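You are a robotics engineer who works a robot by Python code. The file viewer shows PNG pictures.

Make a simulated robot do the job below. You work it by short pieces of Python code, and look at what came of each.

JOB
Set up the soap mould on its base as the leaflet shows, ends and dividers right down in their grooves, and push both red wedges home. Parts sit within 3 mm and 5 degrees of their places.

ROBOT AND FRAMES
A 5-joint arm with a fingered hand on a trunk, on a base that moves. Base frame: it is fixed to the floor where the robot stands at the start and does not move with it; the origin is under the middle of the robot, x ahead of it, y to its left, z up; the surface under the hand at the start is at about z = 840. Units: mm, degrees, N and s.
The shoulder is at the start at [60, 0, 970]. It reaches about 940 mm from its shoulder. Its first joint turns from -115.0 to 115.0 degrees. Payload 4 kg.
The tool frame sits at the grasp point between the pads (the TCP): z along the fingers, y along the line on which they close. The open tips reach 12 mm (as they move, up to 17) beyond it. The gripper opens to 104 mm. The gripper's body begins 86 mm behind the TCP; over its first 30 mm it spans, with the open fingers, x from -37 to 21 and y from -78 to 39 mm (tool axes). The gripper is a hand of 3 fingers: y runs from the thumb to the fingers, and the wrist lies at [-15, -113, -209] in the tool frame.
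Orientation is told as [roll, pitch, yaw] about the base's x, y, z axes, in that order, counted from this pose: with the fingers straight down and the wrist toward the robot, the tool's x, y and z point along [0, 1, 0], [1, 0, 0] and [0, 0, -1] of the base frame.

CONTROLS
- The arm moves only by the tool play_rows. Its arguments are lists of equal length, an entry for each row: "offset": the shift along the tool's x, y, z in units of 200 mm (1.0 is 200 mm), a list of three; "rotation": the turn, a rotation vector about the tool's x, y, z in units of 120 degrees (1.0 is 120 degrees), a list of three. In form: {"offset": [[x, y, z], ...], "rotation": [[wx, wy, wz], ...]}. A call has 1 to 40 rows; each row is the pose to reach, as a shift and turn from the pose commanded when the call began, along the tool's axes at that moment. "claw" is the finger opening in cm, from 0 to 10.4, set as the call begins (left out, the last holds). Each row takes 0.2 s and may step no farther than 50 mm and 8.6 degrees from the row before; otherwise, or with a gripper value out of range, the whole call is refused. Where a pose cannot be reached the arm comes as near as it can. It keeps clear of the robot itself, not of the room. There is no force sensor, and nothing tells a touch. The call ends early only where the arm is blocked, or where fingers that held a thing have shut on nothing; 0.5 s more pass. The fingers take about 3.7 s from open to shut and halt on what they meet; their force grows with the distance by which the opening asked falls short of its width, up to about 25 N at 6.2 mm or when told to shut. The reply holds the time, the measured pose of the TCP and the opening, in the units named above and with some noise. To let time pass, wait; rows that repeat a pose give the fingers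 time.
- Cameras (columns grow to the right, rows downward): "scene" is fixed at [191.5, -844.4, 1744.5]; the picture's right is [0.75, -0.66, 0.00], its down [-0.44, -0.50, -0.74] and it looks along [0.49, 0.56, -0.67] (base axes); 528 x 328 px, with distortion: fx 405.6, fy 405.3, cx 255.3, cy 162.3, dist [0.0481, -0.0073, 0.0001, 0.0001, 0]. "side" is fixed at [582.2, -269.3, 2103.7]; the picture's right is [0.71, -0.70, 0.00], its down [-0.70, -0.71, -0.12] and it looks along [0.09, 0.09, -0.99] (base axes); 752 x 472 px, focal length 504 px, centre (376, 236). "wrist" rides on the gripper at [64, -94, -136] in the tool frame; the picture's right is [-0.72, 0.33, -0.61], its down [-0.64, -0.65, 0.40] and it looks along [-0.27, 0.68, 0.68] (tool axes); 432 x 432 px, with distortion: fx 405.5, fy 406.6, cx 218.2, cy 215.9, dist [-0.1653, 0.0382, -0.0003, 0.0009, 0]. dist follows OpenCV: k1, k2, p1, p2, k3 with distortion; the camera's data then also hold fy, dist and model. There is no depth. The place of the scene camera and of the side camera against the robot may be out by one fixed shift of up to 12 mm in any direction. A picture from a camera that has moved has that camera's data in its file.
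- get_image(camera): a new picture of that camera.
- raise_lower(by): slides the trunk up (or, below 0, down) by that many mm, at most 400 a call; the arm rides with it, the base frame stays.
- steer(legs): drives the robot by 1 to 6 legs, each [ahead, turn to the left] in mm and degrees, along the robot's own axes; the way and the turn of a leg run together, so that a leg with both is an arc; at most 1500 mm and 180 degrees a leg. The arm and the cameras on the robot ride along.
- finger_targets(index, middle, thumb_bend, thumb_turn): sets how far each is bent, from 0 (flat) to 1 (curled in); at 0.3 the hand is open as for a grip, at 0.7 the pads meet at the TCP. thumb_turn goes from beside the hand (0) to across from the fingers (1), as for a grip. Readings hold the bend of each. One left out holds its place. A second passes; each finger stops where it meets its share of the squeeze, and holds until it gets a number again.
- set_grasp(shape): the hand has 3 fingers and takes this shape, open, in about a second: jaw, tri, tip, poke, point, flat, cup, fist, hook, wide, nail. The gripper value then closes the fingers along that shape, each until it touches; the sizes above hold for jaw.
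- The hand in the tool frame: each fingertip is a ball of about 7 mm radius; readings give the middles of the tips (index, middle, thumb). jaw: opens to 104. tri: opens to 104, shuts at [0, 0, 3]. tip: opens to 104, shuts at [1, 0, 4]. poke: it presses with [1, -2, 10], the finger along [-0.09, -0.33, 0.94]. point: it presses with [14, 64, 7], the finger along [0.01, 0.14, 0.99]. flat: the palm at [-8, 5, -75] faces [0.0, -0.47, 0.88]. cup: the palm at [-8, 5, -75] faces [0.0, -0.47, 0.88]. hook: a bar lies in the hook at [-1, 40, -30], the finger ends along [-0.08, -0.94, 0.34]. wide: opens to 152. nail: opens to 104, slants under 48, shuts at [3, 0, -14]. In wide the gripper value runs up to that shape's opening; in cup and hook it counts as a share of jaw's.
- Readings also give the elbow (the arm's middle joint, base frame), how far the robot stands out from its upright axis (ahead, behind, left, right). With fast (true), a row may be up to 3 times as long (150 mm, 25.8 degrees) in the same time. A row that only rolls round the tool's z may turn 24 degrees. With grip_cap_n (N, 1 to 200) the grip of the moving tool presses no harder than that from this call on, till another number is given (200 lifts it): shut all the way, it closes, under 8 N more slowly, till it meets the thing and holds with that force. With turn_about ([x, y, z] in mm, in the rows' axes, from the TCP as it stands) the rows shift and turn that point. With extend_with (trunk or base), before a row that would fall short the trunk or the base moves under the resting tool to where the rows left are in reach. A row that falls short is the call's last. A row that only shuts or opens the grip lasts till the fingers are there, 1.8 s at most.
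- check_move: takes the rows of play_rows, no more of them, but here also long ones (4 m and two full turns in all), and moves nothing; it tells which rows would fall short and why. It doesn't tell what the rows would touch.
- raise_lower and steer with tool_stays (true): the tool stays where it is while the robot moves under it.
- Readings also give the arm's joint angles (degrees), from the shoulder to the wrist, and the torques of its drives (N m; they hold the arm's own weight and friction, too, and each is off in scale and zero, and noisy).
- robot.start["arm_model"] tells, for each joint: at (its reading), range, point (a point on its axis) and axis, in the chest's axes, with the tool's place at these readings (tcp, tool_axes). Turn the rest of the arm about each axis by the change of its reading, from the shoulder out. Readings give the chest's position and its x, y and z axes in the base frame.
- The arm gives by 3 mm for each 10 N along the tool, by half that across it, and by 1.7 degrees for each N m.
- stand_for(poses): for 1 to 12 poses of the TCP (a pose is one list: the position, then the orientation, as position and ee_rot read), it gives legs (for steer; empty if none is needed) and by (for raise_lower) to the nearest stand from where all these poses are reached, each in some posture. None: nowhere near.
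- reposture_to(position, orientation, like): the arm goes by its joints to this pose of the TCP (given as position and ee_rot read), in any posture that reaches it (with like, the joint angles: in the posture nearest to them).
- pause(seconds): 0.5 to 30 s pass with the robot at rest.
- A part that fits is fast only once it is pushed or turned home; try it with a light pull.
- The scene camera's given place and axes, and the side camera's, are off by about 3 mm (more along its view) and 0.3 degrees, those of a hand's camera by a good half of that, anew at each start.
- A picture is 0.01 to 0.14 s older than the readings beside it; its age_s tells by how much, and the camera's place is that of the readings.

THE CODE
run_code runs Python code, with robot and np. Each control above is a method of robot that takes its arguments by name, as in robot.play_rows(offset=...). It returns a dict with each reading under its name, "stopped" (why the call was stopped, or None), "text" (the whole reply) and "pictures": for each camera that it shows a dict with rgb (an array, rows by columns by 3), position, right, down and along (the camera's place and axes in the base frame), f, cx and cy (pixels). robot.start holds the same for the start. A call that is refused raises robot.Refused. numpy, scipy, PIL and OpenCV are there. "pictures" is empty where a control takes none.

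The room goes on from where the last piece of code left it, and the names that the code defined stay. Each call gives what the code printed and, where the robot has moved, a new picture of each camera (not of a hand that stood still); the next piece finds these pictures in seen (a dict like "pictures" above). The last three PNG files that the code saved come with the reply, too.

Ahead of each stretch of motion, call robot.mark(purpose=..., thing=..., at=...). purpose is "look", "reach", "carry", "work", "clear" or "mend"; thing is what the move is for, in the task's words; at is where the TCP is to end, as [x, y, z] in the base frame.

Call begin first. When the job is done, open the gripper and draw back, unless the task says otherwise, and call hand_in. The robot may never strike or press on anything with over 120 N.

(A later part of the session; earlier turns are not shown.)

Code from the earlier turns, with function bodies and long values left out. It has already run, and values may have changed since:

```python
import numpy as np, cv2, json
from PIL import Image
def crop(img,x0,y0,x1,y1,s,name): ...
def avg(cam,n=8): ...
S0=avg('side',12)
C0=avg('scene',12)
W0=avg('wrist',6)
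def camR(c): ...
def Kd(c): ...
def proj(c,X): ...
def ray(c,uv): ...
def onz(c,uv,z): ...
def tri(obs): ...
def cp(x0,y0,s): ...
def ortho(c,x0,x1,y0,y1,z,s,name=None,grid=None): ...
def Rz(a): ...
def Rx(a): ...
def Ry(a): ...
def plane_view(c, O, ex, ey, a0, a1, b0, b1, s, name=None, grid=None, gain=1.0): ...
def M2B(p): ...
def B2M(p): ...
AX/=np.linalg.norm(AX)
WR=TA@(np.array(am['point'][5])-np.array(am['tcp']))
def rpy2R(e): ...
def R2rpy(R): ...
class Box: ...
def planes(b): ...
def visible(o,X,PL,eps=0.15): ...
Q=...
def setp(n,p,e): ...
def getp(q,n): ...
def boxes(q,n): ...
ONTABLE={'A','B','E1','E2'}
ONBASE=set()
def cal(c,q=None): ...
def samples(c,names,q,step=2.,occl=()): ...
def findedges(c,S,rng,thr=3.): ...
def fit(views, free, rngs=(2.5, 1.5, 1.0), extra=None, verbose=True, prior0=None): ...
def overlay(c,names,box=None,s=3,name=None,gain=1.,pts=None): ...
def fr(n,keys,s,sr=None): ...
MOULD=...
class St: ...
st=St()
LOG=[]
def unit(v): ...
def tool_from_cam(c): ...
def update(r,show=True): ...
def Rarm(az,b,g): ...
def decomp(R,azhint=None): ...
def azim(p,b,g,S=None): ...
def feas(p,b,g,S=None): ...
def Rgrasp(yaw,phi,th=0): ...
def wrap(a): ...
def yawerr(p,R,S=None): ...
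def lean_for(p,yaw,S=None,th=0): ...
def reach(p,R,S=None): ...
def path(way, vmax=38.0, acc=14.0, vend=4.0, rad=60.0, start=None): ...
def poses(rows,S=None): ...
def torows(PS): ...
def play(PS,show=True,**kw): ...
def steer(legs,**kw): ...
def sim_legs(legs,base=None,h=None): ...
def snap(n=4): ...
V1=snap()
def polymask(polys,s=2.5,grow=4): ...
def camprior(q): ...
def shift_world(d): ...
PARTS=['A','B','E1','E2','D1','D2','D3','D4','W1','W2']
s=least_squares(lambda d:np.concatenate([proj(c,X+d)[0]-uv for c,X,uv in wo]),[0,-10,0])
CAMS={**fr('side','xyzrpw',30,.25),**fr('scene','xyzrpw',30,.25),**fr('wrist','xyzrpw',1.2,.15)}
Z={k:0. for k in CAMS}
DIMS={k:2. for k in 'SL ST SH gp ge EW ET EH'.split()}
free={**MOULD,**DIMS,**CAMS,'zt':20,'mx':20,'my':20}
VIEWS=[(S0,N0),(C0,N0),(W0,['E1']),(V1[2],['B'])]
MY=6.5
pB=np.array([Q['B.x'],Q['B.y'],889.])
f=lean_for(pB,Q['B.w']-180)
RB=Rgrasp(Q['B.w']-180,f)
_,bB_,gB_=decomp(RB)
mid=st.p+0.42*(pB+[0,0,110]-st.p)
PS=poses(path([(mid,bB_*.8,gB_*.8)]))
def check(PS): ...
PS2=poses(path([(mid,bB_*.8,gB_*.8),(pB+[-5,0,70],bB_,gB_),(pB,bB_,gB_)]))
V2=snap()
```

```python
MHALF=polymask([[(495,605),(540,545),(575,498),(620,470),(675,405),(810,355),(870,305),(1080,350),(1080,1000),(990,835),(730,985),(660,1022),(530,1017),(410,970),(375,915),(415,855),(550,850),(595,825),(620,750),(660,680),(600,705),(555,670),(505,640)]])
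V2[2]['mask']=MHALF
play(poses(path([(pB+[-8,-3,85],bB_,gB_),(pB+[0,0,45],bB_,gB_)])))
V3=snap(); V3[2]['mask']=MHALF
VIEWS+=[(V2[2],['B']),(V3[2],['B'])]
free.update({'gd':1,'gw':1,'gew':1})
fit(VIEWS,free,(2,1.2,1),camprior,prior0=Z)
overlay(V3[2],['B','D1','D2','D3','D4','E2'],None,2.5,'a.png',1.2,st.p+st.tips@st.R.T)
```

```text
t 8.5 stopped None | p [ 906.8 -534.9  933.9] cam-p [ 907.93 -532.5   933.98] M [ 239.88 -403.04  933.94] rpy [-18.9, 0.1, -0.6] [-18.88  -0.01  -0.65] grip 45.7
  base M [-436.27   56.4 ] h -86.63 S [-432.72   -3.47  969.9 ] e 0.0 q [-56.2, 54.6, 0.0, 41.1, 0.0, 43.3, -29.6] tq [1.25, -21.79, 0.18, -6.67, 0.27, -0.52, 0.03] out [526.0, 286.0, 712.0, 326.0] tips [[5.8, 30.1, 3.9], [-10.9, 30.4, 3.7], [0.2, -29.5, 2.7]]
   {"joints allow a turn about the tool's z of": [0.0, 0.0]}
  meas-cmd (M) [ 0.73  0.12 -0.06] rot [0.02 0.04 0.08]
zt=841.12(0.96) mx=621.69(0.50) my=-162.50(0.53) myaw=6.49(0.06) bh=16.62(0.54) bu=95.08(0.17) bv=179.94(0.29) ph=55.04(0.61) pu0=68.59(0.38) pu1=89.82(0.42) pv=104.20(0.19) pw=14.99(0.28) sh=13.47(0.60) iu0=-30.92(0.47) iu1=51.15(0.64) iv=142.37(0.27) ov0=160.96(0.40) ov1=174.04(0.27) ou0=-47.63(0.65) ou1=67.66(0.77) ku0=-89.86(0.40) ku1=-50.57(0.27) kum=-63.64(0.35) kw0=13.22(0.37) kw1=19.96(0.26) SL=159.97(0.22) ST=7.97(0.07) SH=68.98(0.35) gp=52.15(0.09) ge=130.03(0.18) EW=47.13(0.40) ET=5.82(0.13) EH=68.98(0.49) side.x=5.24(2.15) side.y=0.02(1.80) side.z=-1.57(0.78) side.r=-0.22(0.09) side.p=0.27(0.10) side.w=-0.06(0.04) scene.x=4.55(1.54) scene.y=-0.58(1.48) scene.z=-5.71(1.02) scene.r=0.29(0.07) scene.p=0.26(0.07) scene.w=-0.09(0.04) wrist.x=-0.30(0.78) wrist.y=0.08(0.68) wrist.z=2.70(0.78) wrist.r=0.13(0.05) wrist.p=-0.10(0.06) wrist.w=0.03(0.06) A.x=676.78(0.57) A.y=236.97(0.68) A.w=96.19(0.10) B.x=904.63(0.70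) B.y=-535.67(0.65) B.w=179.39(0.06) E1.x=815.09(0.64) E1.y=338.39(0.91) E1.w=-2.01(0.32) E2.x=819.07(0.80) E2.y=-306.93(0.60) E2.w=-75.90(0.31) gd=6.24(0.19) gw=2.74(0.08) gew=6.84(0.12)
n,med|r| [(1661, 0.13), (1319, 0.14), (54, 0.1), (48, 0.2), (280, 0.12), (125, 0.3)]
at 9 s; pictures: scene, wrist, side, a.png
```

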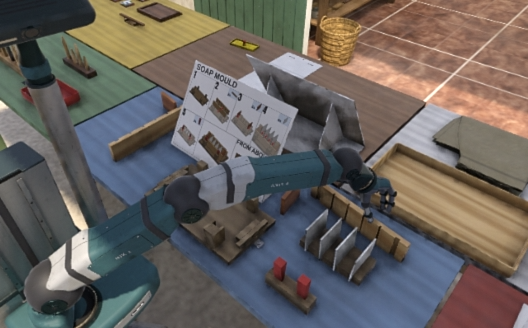

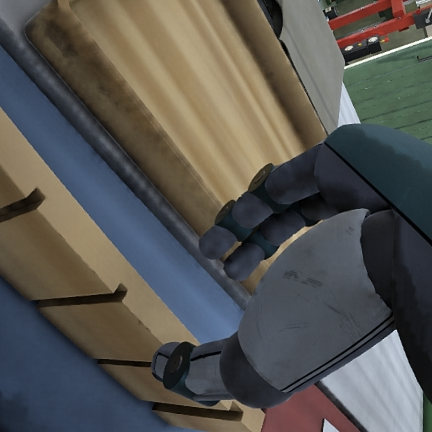

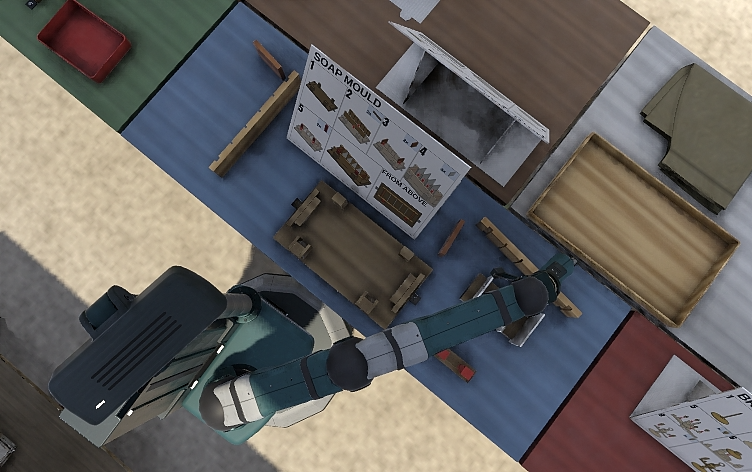

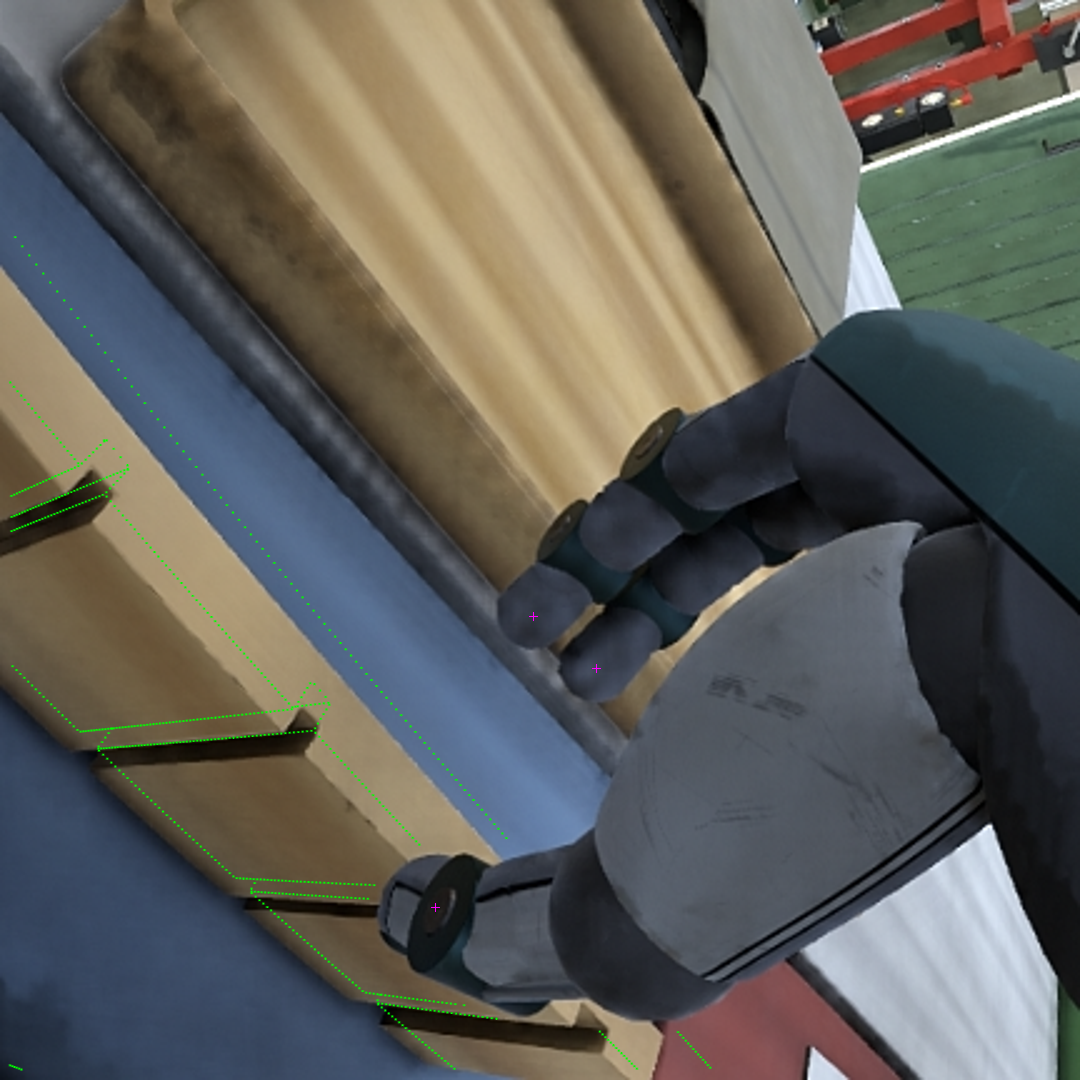

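```python
def clone(n,m):
    for k in 'xyzrpw': Q[m+'.'+k]=Q[n+'.'+k]
    for S_ in(ONTABLE,ONBASE):
        if n in S_: S_.add(m)
clone('B','B0'); clone('A','A0'); clone('E1','E10'); clone('E2','E20')
N0=['M','A0','B0','E10','E20']
VIEWS=[(S0,N0),(C0,N0),(W0,['E10']),(V1[2],['B0']),(V2[2],['B0'])]
free={**MOULD,**DIMS,**CAMS,'zt':20,'mx':20,'my':20,'gd':1,'gw':1,'gew':1}
for n in N0[1:]: free.update(fr(n,'xyw',20))
fit(VIEWS,free,(2,1.2,1),camprior,prior0=Z,verbose=False)
a=onz(cal(V3[0]),(487,216.5),908); b=onz(cal(V3[0]),(582.5,314.5),908); print(a,b)
Q['B.y']=Q['B0.y']+52; Q['B.x']=Q['B0.x']-6
fit([(V3[0],['B']),(V3[1],['B'])],fr('B','xyw',10),(3,2,1))
fit([(V3[0],['B']),(V3[1],['B']),(V3[2],['B'])],fr('B','xyw',10),(3,2,1))
VIEWS+=[(V3[0],['B']),(V3[1],['B']),(V3[2],['B'])]; free.update(fr('B','xyw',10))
fit(VIEWS,free,(1.5,1),camprior,prior0=Z)
overlay(V3[2],['B'],None,2.5,'a.png',1.2,st.pc+st.tips@st.R.T)
overlay(V3[0],['B','E2','M'],(400,190,620,390),5,'b.png',1.4)
Image.fromarray((abs(V3[0]['rgb']-S0['rgb'])*4).clip(0,255).astype(np.uint8)).resize((1128,708)).save('c.png')
```

```text
[ 914.96 -326.37  908.  ] [ 908.24 -645.53  908.  ]
B.x=903.75(0.13) B.y=-478.35(0.15) B.w=179.69(0.08)
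n,med|r| [(354, 0.3), (393, 0.27)]
B.x=903.10(0.10) B.y=-478.53(0.10) B.w=179.09(0.06)
n,med|r| [(366, 0.52), (392, 0.3), (177, 0.51)]
zt=838.81(0.96) mx=622.75(0.49) my=-161.45(0.54) myaw=6.52(0.06) bh=17.09(0.53) bu=95.21(0.17) bv=180.15(0.29) ph=55.17(0.61) pu0=68.66(0.39) pu1=89.88(0.42) pv=104.30(0.19) pw=15.00(0.28) sh=13.43(0.60) iu0=-30.98(0.48) iu1=51.20(0.64) iv=142.54(0.27) ov0=161.14(0.40) ov1=174.24(0.27) ou0=-47.63(0.64) ou1=67.78(0.76) ku0=-90.08(0.39) ku1=-50.65(0.26) kum=-63.81(0.34) kw0=13.05(0.36) kw1=20.00(0.26) SL=160.21(0.21) ST=7.90(0.04) SH=69.90(0.26) gp=52.17(0.09) ge=130.20(0.18) EW=47.30(0.40) ET=5.81(0.13) EH=69.47(0.47) side.x=2.95(2.08) side.y=-0.48(1.73) side.z=-0.96(0.78) side.r=-0.18(0.08) side.p=0.38(0.10) side.w=-0.09(0.04) scene.x=4.01(1.51) scene.y=-0.53(1.45) scene.z=-5.97(1.00) scene.r=0.30(0.07) scene.p=0.30(0.07) scene.w=-0.15(0.04) wrist.x=0.99(0.72) wrist.y=0.60(0.64) wrist.z=3.18(0.75) wrist.r=0.32(0.05) wrist.p=-0.32(0.05) wrist.w=0.12(0.05) gd=5.81(0.17) gw=2.72(0.07) gew=6.88(0.11) A0.x=677.65(0.54) A0.y=238.20(0.69) A0.w=96.26(0.10) B0.x=906.39(0.70) B0.y=-535.35(0.66) B0.w=179.44(0.06) E10.x=816.19(0.60) E10.y=340.19(0.93) E10.w=-2.06(0.32) E20.x=820.68(0.80) E20.y=-305.94(0.62) E20.w=-75.86(0.30) B.x=902.20(0.67) B.y=-480.34(0.64) B.w=179.64(0.06)
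n,med|r| [(1669, 0.12), (1320, 0.15), (54, 0.08), (53, 0.54), (284, 0.13), (361, 0.29), (394, 0.23), (322, 0.16)]
at 9 s; pictures: a.png, b.png, c.png
```

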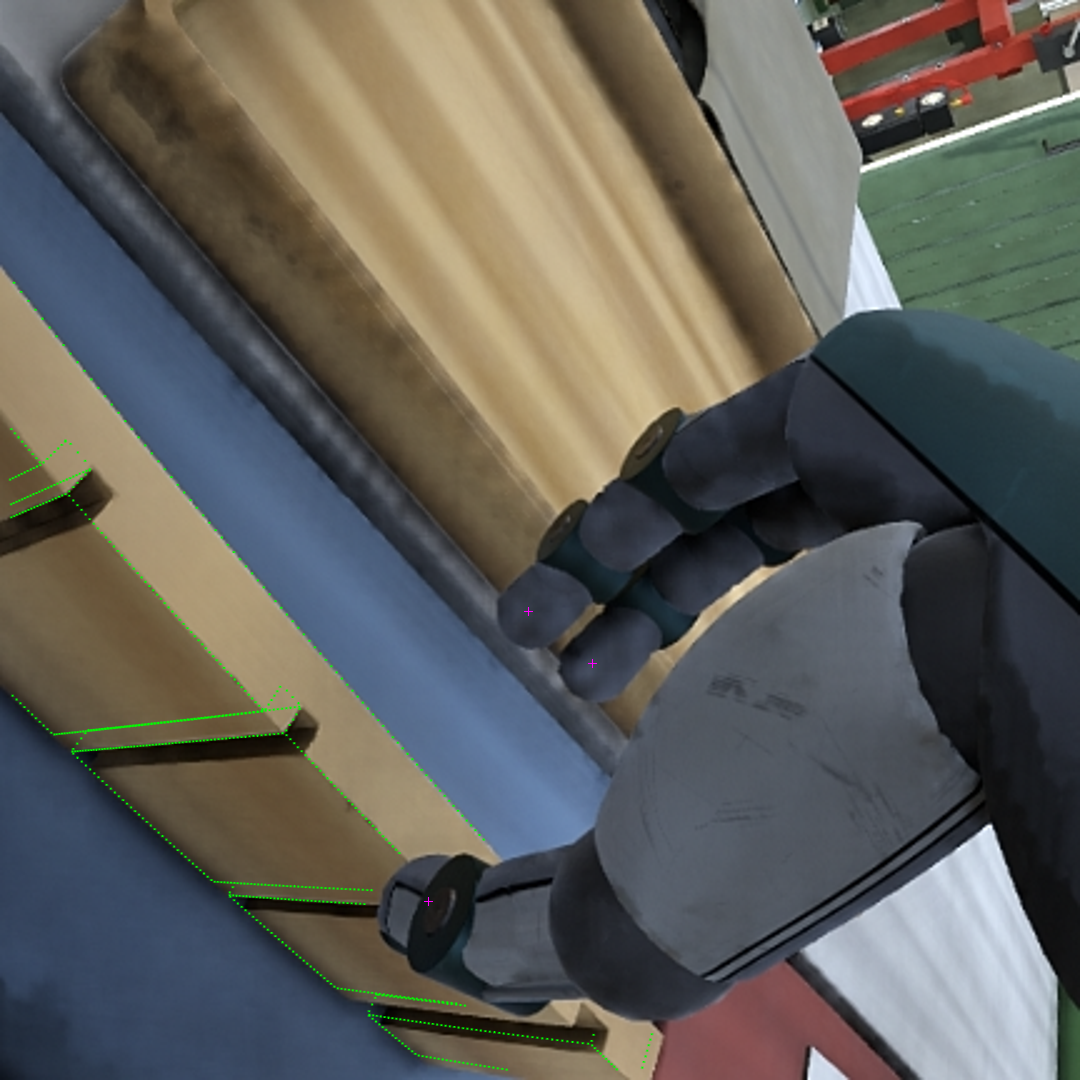

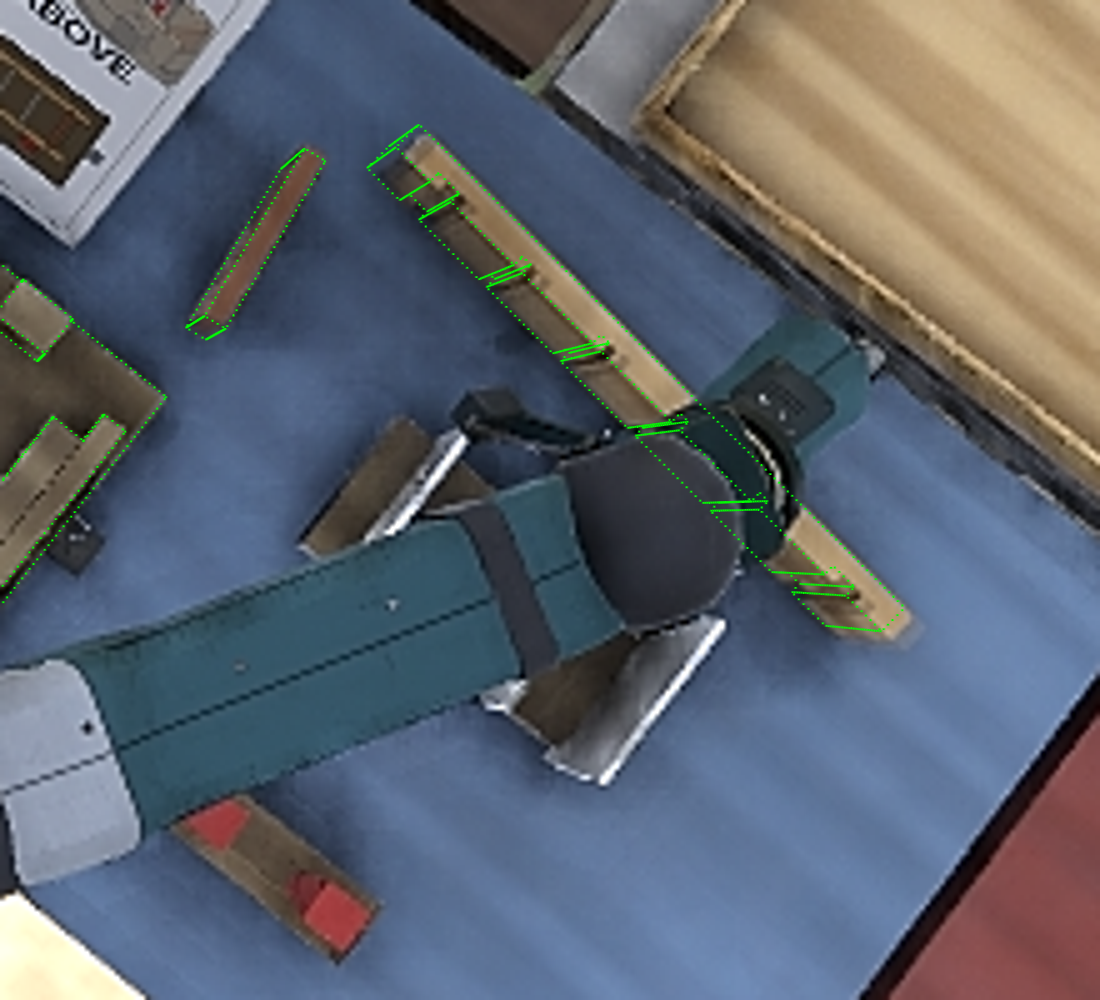

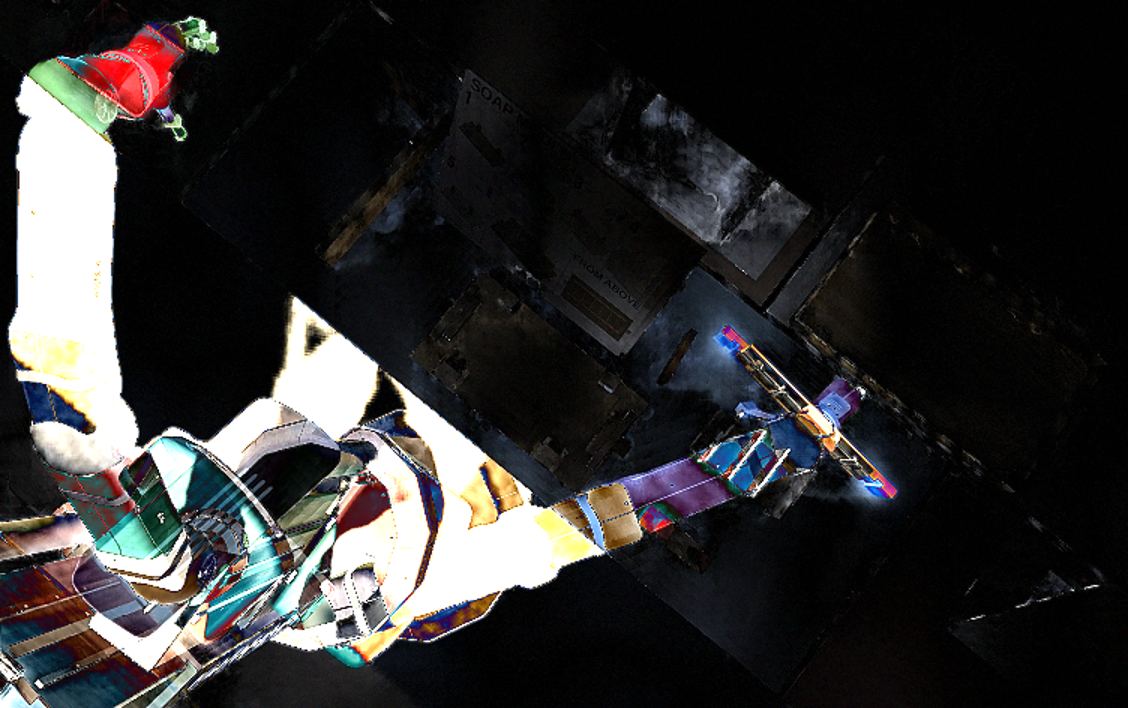

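```python
VIEWS=VIEWS[:-3]
ims=[]
for i in range(6):
    p=robot.get_image(camera='side')['pictures']['side']; ims.append((p['age_s'],np.array(p['rgb'])))
ims.sort(key=lambda a:-a[0]); print([a for a,_ in ims])
Image.fromarray(np.hstack([im[205:245,472:512] for _,im in ims])).resize((1440,240),Image.BICUBIC).save('b.png')
ims=[]
for i in range(6):
    p=robot.get_image(camera='wrist')['pictures']['wrist']; ims.append((p['age_s'],np.array(p['rgb']))); print(p['position'],p['age_s'])
ims.sort(key=lambda a:-a[0])
Image.fromarray(np.hstack([im[260:340,80:160] for _,im in ims])).resize((1440,240),Image.BICUBIC).save('c.png')
```

```text
[0.128, 0.128, 0.128, 0.128, 0.128, 0.128]
[ 815.4 -426.7 1041.8] 0.127
[ 815.4 -426.7 1041.8] 0.127
[ 815.4 -426.7 1041.8] 0.127
[ 815.4 -426.7 1041.8] 0.127
[ 815.4 -426.7 1041.8] 0.127
[ 815.4 -426.7 1041.8] 0.127
at 9 s; pictures: b.png, c.png
```

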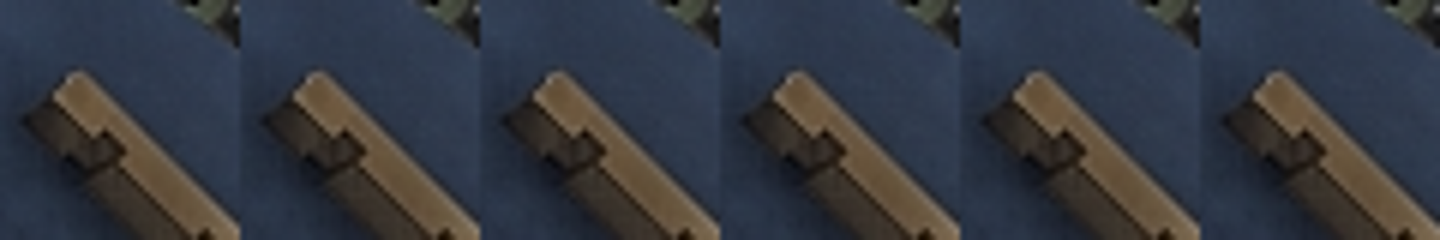

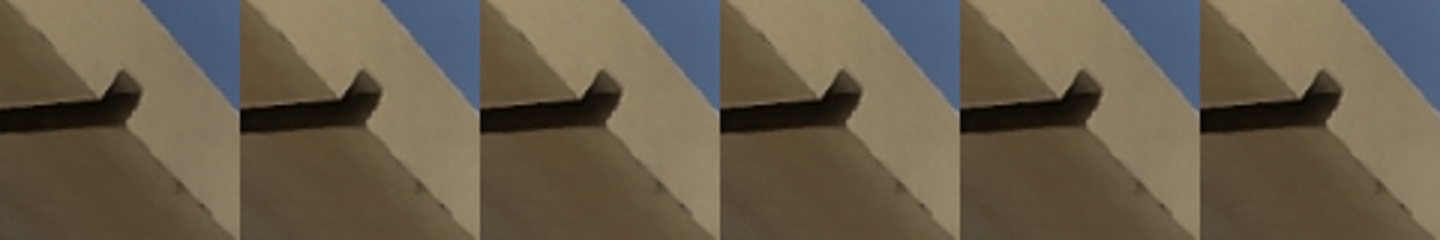

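```python
print(V3[2]['position'],LOG[-1][1]['position'],LOG[-1][0]['pictures'].keys(), [LOG[-1][0]['pictures'][k]['position'] for k in LOG[-1][0]['pictures']])
V3=snap(); V3[2]['mask']=MHALF
for k in 'xyzrpw': Q['wrist.'+k]=0.
fit(VIEWS,{k:v for k,v in free.items() if not k.startswith('B.')},(2,1.2,1),camprior,prior0=Z,verbose=False)
Q['B.y']=-485.
fit([(V3[0],['B']),(V3[1],['B'])],fr('B','xyw',10),(2,1))
fit([(V3[2],['B'])],fr('B','xyw',10),(3,2,1))
VIEWS+=[(V3[0],['B']),(V3[1],['B']),(V3[2],['B'])]
fit(VIEWS,free,(2,1.5,1),camprior,prior0=Z)
overlay(V3[2],['B'],None,2.5,'a.png',1.2,st.pc+st.tips@st.R.T)
overlay(V3[0],['B','E2','M'],(400,190,620,390),5,'b.png',1.4)
print(tool_from_cam(V3[2])[0])
```

```text
[ 815.4 -426.7 1041.8] [ 815.5 -426.5 1041.8] dict_keys([]) []
B.x=902.43(0.12) B.y=-485.58(0.15) B.w=179.67(0.07)
n,med|r| [(457, 0.17), (296, 0.39)]
B.x=901.15(0.03) B.y=-483.67(0.04) B.w=179.59(0.02)
n,med|r| [(464, 0.16)]
zt=839.20(0.93) mx=622.87(0.46) my=-161.54(0.52) myaw=6.51(0.06) bh=16.76(0.53) bu=95.24(0.17) bv=180.22(0.29) ph=55.16(0.61) pu0=68.69(0.39) pu1=89.89(0.42) pv=104.30(0.19) pw=14.99(0.28) sh=13.41(0.60) iu0=-30.97(0.48) iu1=51.21(0.64) iv=142.54(0.27) ov0=161.14(0.40) ov1=174.25(0.27) ou0=-47.68(0.65) ou1=67.80(0.77) ku0=-90.09(0.39) ku1=-50.66(0.26) kum=-63.81(0.34) kw0=13.07(0.36) kw1=20.00(0.26) SL=160.17(0.20) ST=7.91(0.03) SH=69.72(0.23) gp=52.11(0.08) ge=130.16(0.17) EW=47.30(0.40) ET=5.82(0.13) EH=69.36(0.47) side.x=2.80(2.04) side.y=0.16(1.70) side.z=-1.03(0.76) side.r=-0.15(0.08) side.p=0.39(0.09) side.w=-0.08(0.03) scene.x=3.69(1.51) scene.y=-0.51(1.45) scene.z=-6.38(0.99) scene.r=0.30(0.07) scene.p=0.33(0.07) scene.w=-0.14(0.04) wrist.x=0.71(0.71) wrist.y=0.46(0.60) wrist.z=3.01(0.74) wrist.r=0.31(0.04) wrist.p=-0.25(0.05) wrist.w=0.13(0.05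) gd=5.86(0.09) gw=2.76(0.03) gew=6.80(0.09) A0.x=677.81(0.52) A0.y=238.07(0.68) A0.w=96.26(0.10) B0.x=906.44(0.66) B0.y=-535.54(0.64) B0.w=179.43(0.06) E10.x=816.40(0.58) E10.y=339.98(0.91) E10.w=-2.10(0.32) E20.x=820.85(0.78) E20.y=-306.10(0.60) E20.w=-75.87(0.30) B.x=901.99(0.64) B.y=-485.57(0.62) B.w=179.64(0.05)
n,med|r| [(1668, 0.13), (1317, 0.16), (54, 0.09), (51, 0.35), (282, 0.12), (457, 0.21), (328, 0.49), (468, 0.12)]
[ 907.82 -532.7   933.97]
at 9 s; pictures: a.png, b.png
```

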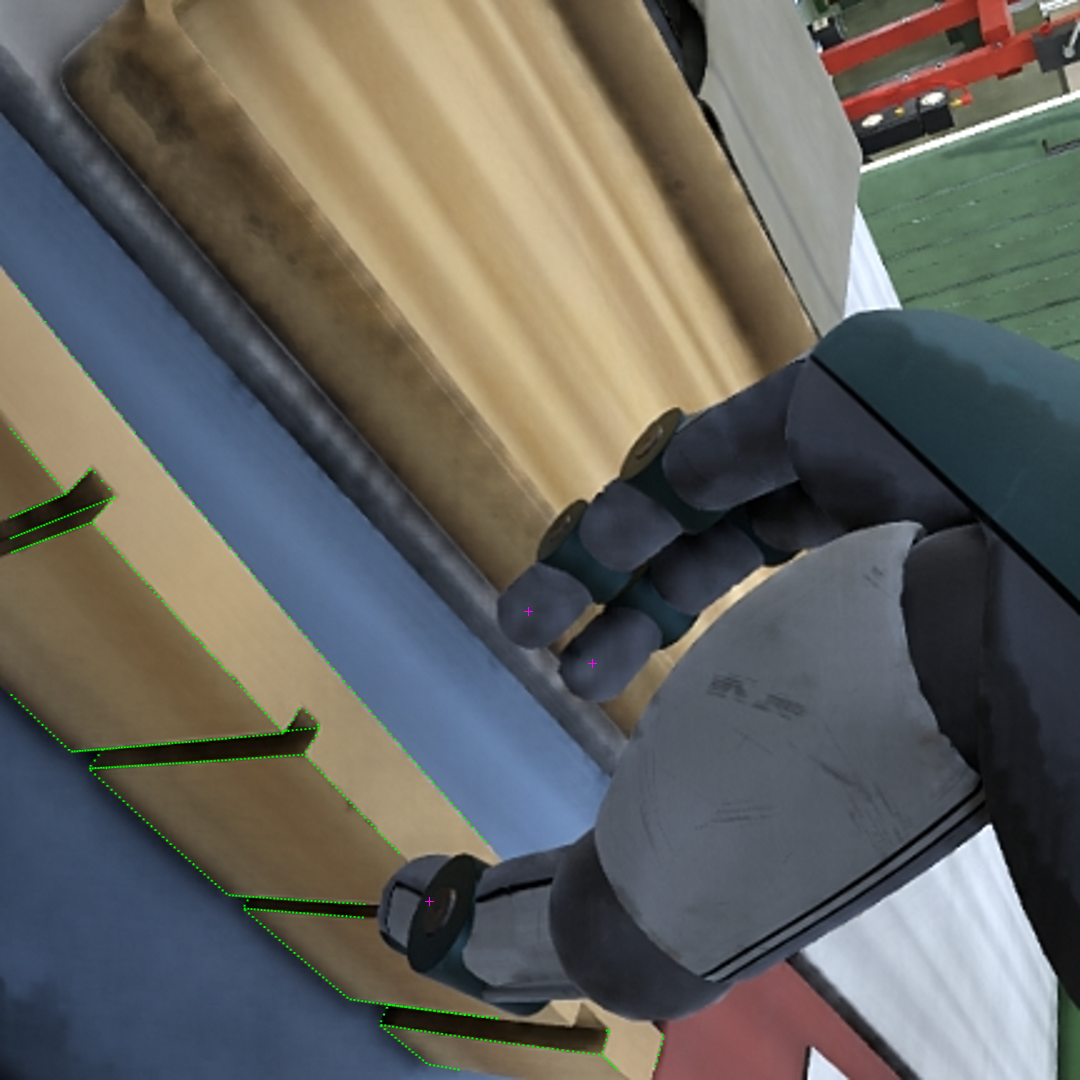

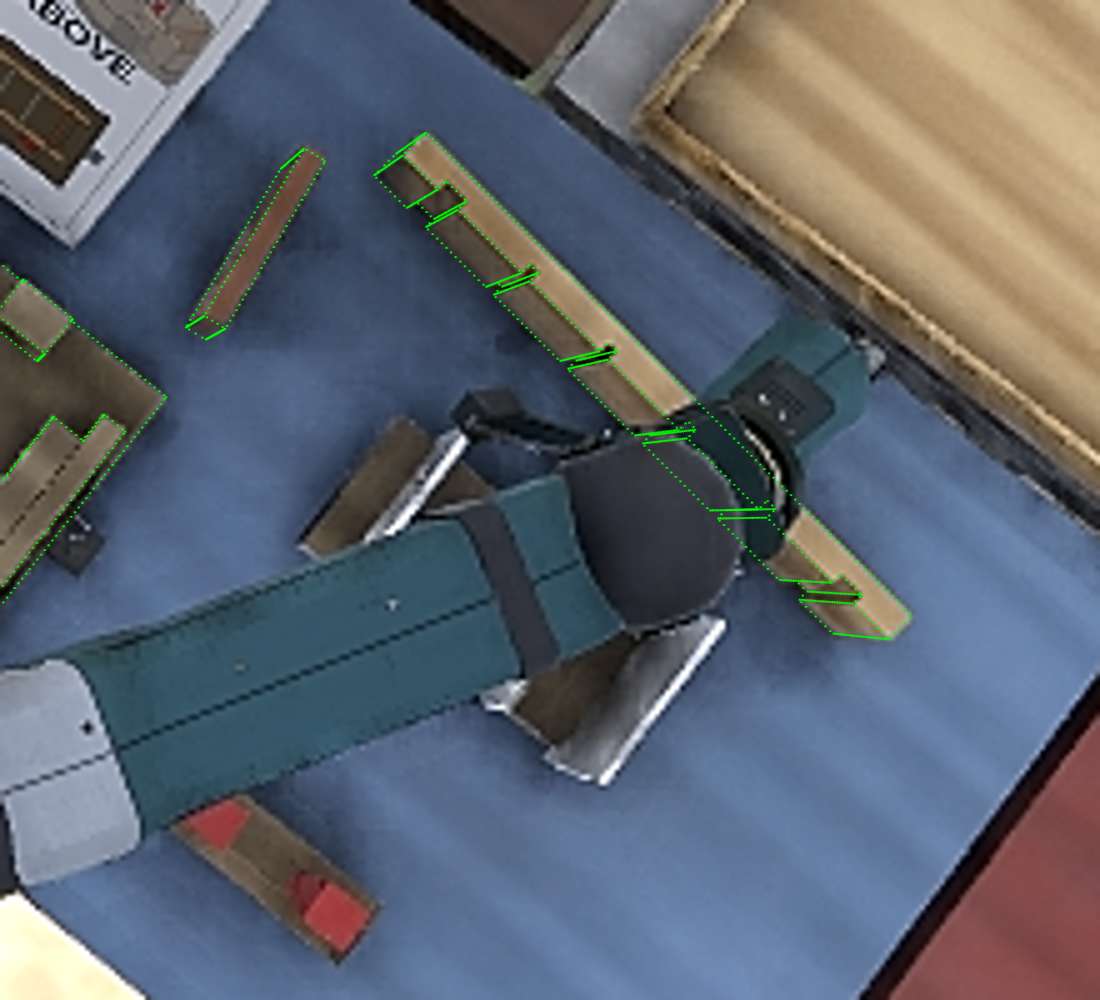

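```python
def update(r,show=True):
    st.r=r; w=robot.get_image(camera='wrist')['pictures']['wrist']
    st.pr=np.array(r['position'],float); st.p,st.R=tool_from_cam(w); st.pc=st.p
    x,y,h=r['robot x, y, heading']; ch=np.array(r['chest position']); ca_=np.array(r['chest axes']); st.h=np.degrees(np.arctan2(ca_[0,1],ca_[0,0]))
    b=(np.array([x,y])+ch[:2])/2
    if not hasattr(st,'bl') or np.linalg.norm(np.mean(st.bl,0)-b)>4 or getattr(st,'moved',False): st.bl=[]; st.moved=False
    st.bl.append(b); st.base=np.mean(st.bl,0); S=np.r_[st.base+60*ca_[0,:2],ch[2]]
    a=st.R@AX; n=unit([-a[1],a[0],0]); Wp=st.p+st.R@WR; e=n@(Wp-S); st.S=S+n*e; st.tips=np.array(r['fingertips'])
    LOG.append((r,w))
    if show:
        print('t',r['time'],'stopped',r['stopped'],'| p',st.p,'M',B2M(st.p),'rpy',R2rpy(st.R),'grip',r['grip_width'])
        print('  base M',B2M(np.r_[st.base,0])[:2],'h %.2f'%(st.h-MY),'S',B2M(st.S),'e %.1f'%e,'q',r['joint angles'],'tq',r['joint torques'],'tips',r['fingertips'])
        ex=[k for k in r if k not in robot.start and not k.startswith('joints allow')]
        if ex: print('  ',{k:r[k] for k in ex})
def steer(legs,**kw):
    r=robot.steer(legs=[[float(a),float(b)] for a,b in legs],**kw); st.moved=True; update(r); st.cmd=(st.p,st.R)
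    if r['stopped']: print(r['text']); raise RuntimeError(r['stopped'])
def sync(): st.cmd=(st.p.copy(),st.R.copy())
update(st.r); LOG.pop(); sync()
pB=np.array([Q['B.x'],Q['B.y']+1,890.]); f=lean_for(pB,Q['B.w']-180); RB=Rgrasp(Q['B.w']-180,f); _,bB_,gB_=decomp(RB); print(f,bB_,gB_,reach(pB,RB))
robot.mark(purpose='reach',thing='side board',at=pB.tolist())
play(poses(path([(pB+[0,-6,32],bB_,gB_),(pB,bB_,gB_)],vmax=20)))
V4=snap(); V4[2]['mask']=MHALF
clone('B','Bt'); fit([(V4[2],['Bt'])],fr('Bt','xyw',10),(3,2,1))
overlay(V4[2],['B'],None,2.5,'a.png',1.2,st.p+st.tips@st.R.T)
```

```text
t 8.5 stopped None | p [ 907.82 -532.7   933.97] M [ 240.45 -402.1   933.97] rpy [-18.87  -0.01  -0.65] grip 45.7
  base M [-436.27   56.4 ] h -86.63 S [-432.27   -2.7   969.9 ] e 0.9 q [-56.2, 54.6, 0.0, 41.1, 0.0, 43.3, -29.6] tq [1.25, -21.79, 0.18, -6.67, 0.27, -0.52, 0.03] tips [[5.8, 30.1, 3.9], [-10.9, 30.4, 3.7], [0.2, -29.5, 2.7]]
-16.41265459667969 2.9960795264491793 -26.080076600944675 648.7346699387364
t 10.4 stopped None | p [ 900.07 -487.35  891.5 ] M [ 237.88 -356.17  891.5 ] rpy [-16.41  -0.05  -0.47] grip 45.7
  base M [-436.29   56.4 ] h -86.63 S [-433.36   -4.64  969.9 ] e -1.3 q [-59.1, 49.8, 0.0, 56.6, 0.0, 33.5, -26.1] tq [0.61, -21.6, 0.21, -6.18, 0.28, -0.59, 0.08] tips [[5.8, 30.1, 3.9], [-10.9, 30.4, 3.7], [0.2, -29.5, 2.7]]
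  meas-cmd (M) [-2.22 -2.55  1.5 ] rot [ 0.   -0.05 -0.11]
Bt.x=899.97(0.11) Bt.y=-484.92(0.06) Bt.w=178.74(0.07)
n,med|r| [(164, 0.52)]
at 10 s; pictures: scene, wrist, side, a.png
```

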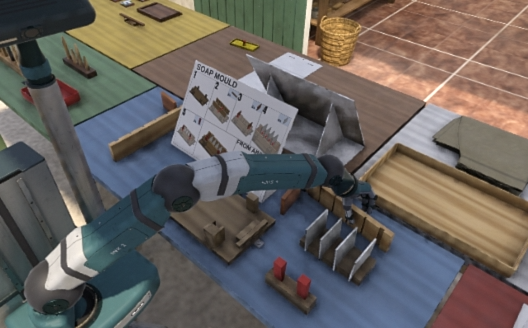

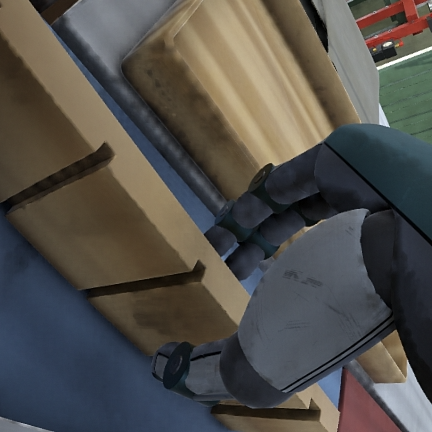

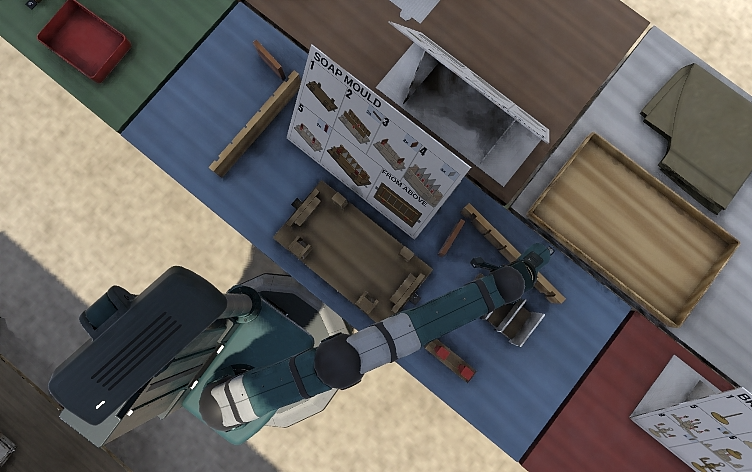

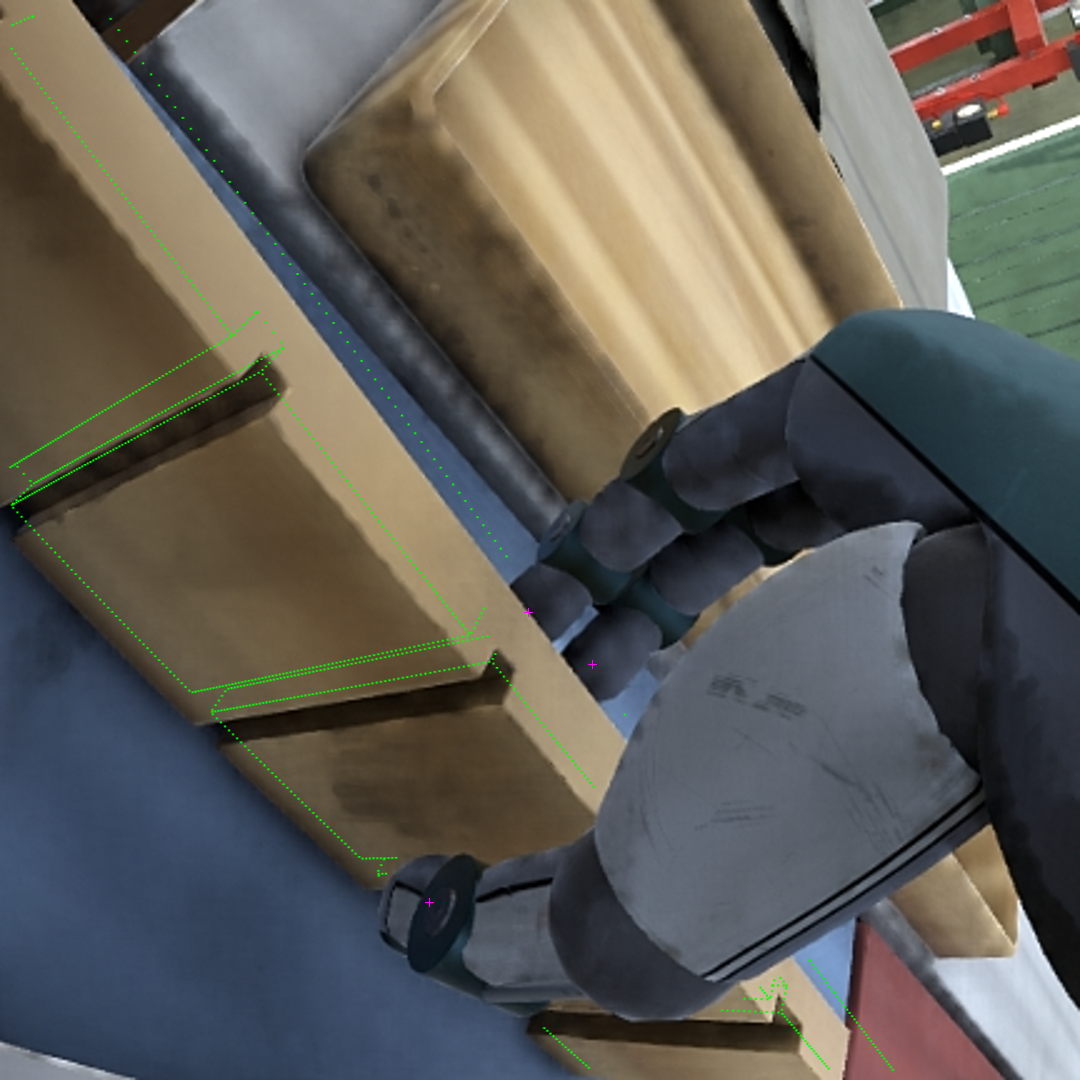

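```python
Q['B.y']+=47; Q['B.x']-=4
fit([(V4[0],['B'])],fr('B','xyw',10),(2,1)); fit([(V4[2],['B'])],fr('B','xyw',10),(3,2,1))
r=robot.pause(seconds=1.0); update(r)
V5=snap(); V5[2]['mask']=MHALF
fit([(V5[0],['B'])],fr('B','xyw',10),(2,1)); fit([(V5[2],['B'])],fr('B','xyw',10),(3,2,1))
clone('E20','E2'); fit([(V5[0],['E2'])],fr('E2','xyw',10),(2,1))
overlay(V5[2],['B'],None,2.5,'a.png',1.2,st.p+st.tips@st.R.T)
overlay(V5[0],['B','E2','M'],(400,190,620,390),5,'b.png',1.4)
for r,w in LOG: print(r['time'],np.array(r['position'])-tool_from_cam(w)[0])
```

```text
B.x=898.44(0.15) B.y=-435.83(0.17) B.w=179.68(0.08)
n,med|r| [(461, 0.19)]
B.x=898.40(0.03) B.y=-437.68(0.03) B.w=179.25(0.03)
n,med|r| [(599, 0.5)]
t 11.4 stopped None | p [ 899.61 -487.04  892.02] M [ 237.46 -355.8   892.02] rpy [-16.4   -0.06  -0.46] grip 45.7
  base M [-436.3   56.4] h -86.63 S [-433.41   -4.72  969.9 ] e -1.4 q [-59.1, 49.7, 0.0, 56.8, 0.0, 33.5, -26.1] tq [0.84, -21.02, 0.15, -6.44, 0.25, -0.5, 0.08] tips [[5.8, 30.1, 3.9], [-10.9, 30.4, 3.7], [0.2, -29.5, 2.7]]
B.x=898.45(0.15) B.y=-435.74(0.17) B.w=179.69(0.08)
n,med|r| [(470, 0.19)]
B.x=898.58(0.03) B.y=-436.06(0.06) B.w=179.66(0.03)
n,med|r| [(322, 0.36)]
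E2.x=819.09(1.06) E2.y=-306.63(0.29) E2.w=-76.68(0.48)
n,med|r| [(96, 0.25)]
0.0 [-0.23 -0.15 -1.41]
4.0 [ 1.14 -2.67  0.24]
6.3 [-0.58  0.03 -0.66]
8.5 [-1.13 -2.4  -0.08]
10.4 [ 0.83  0.15 -0.  ]
11.4 [ 0.79  0.24 -0.02]
at 11 s; pictures: scene, wrist, side, a.png, b.png
```

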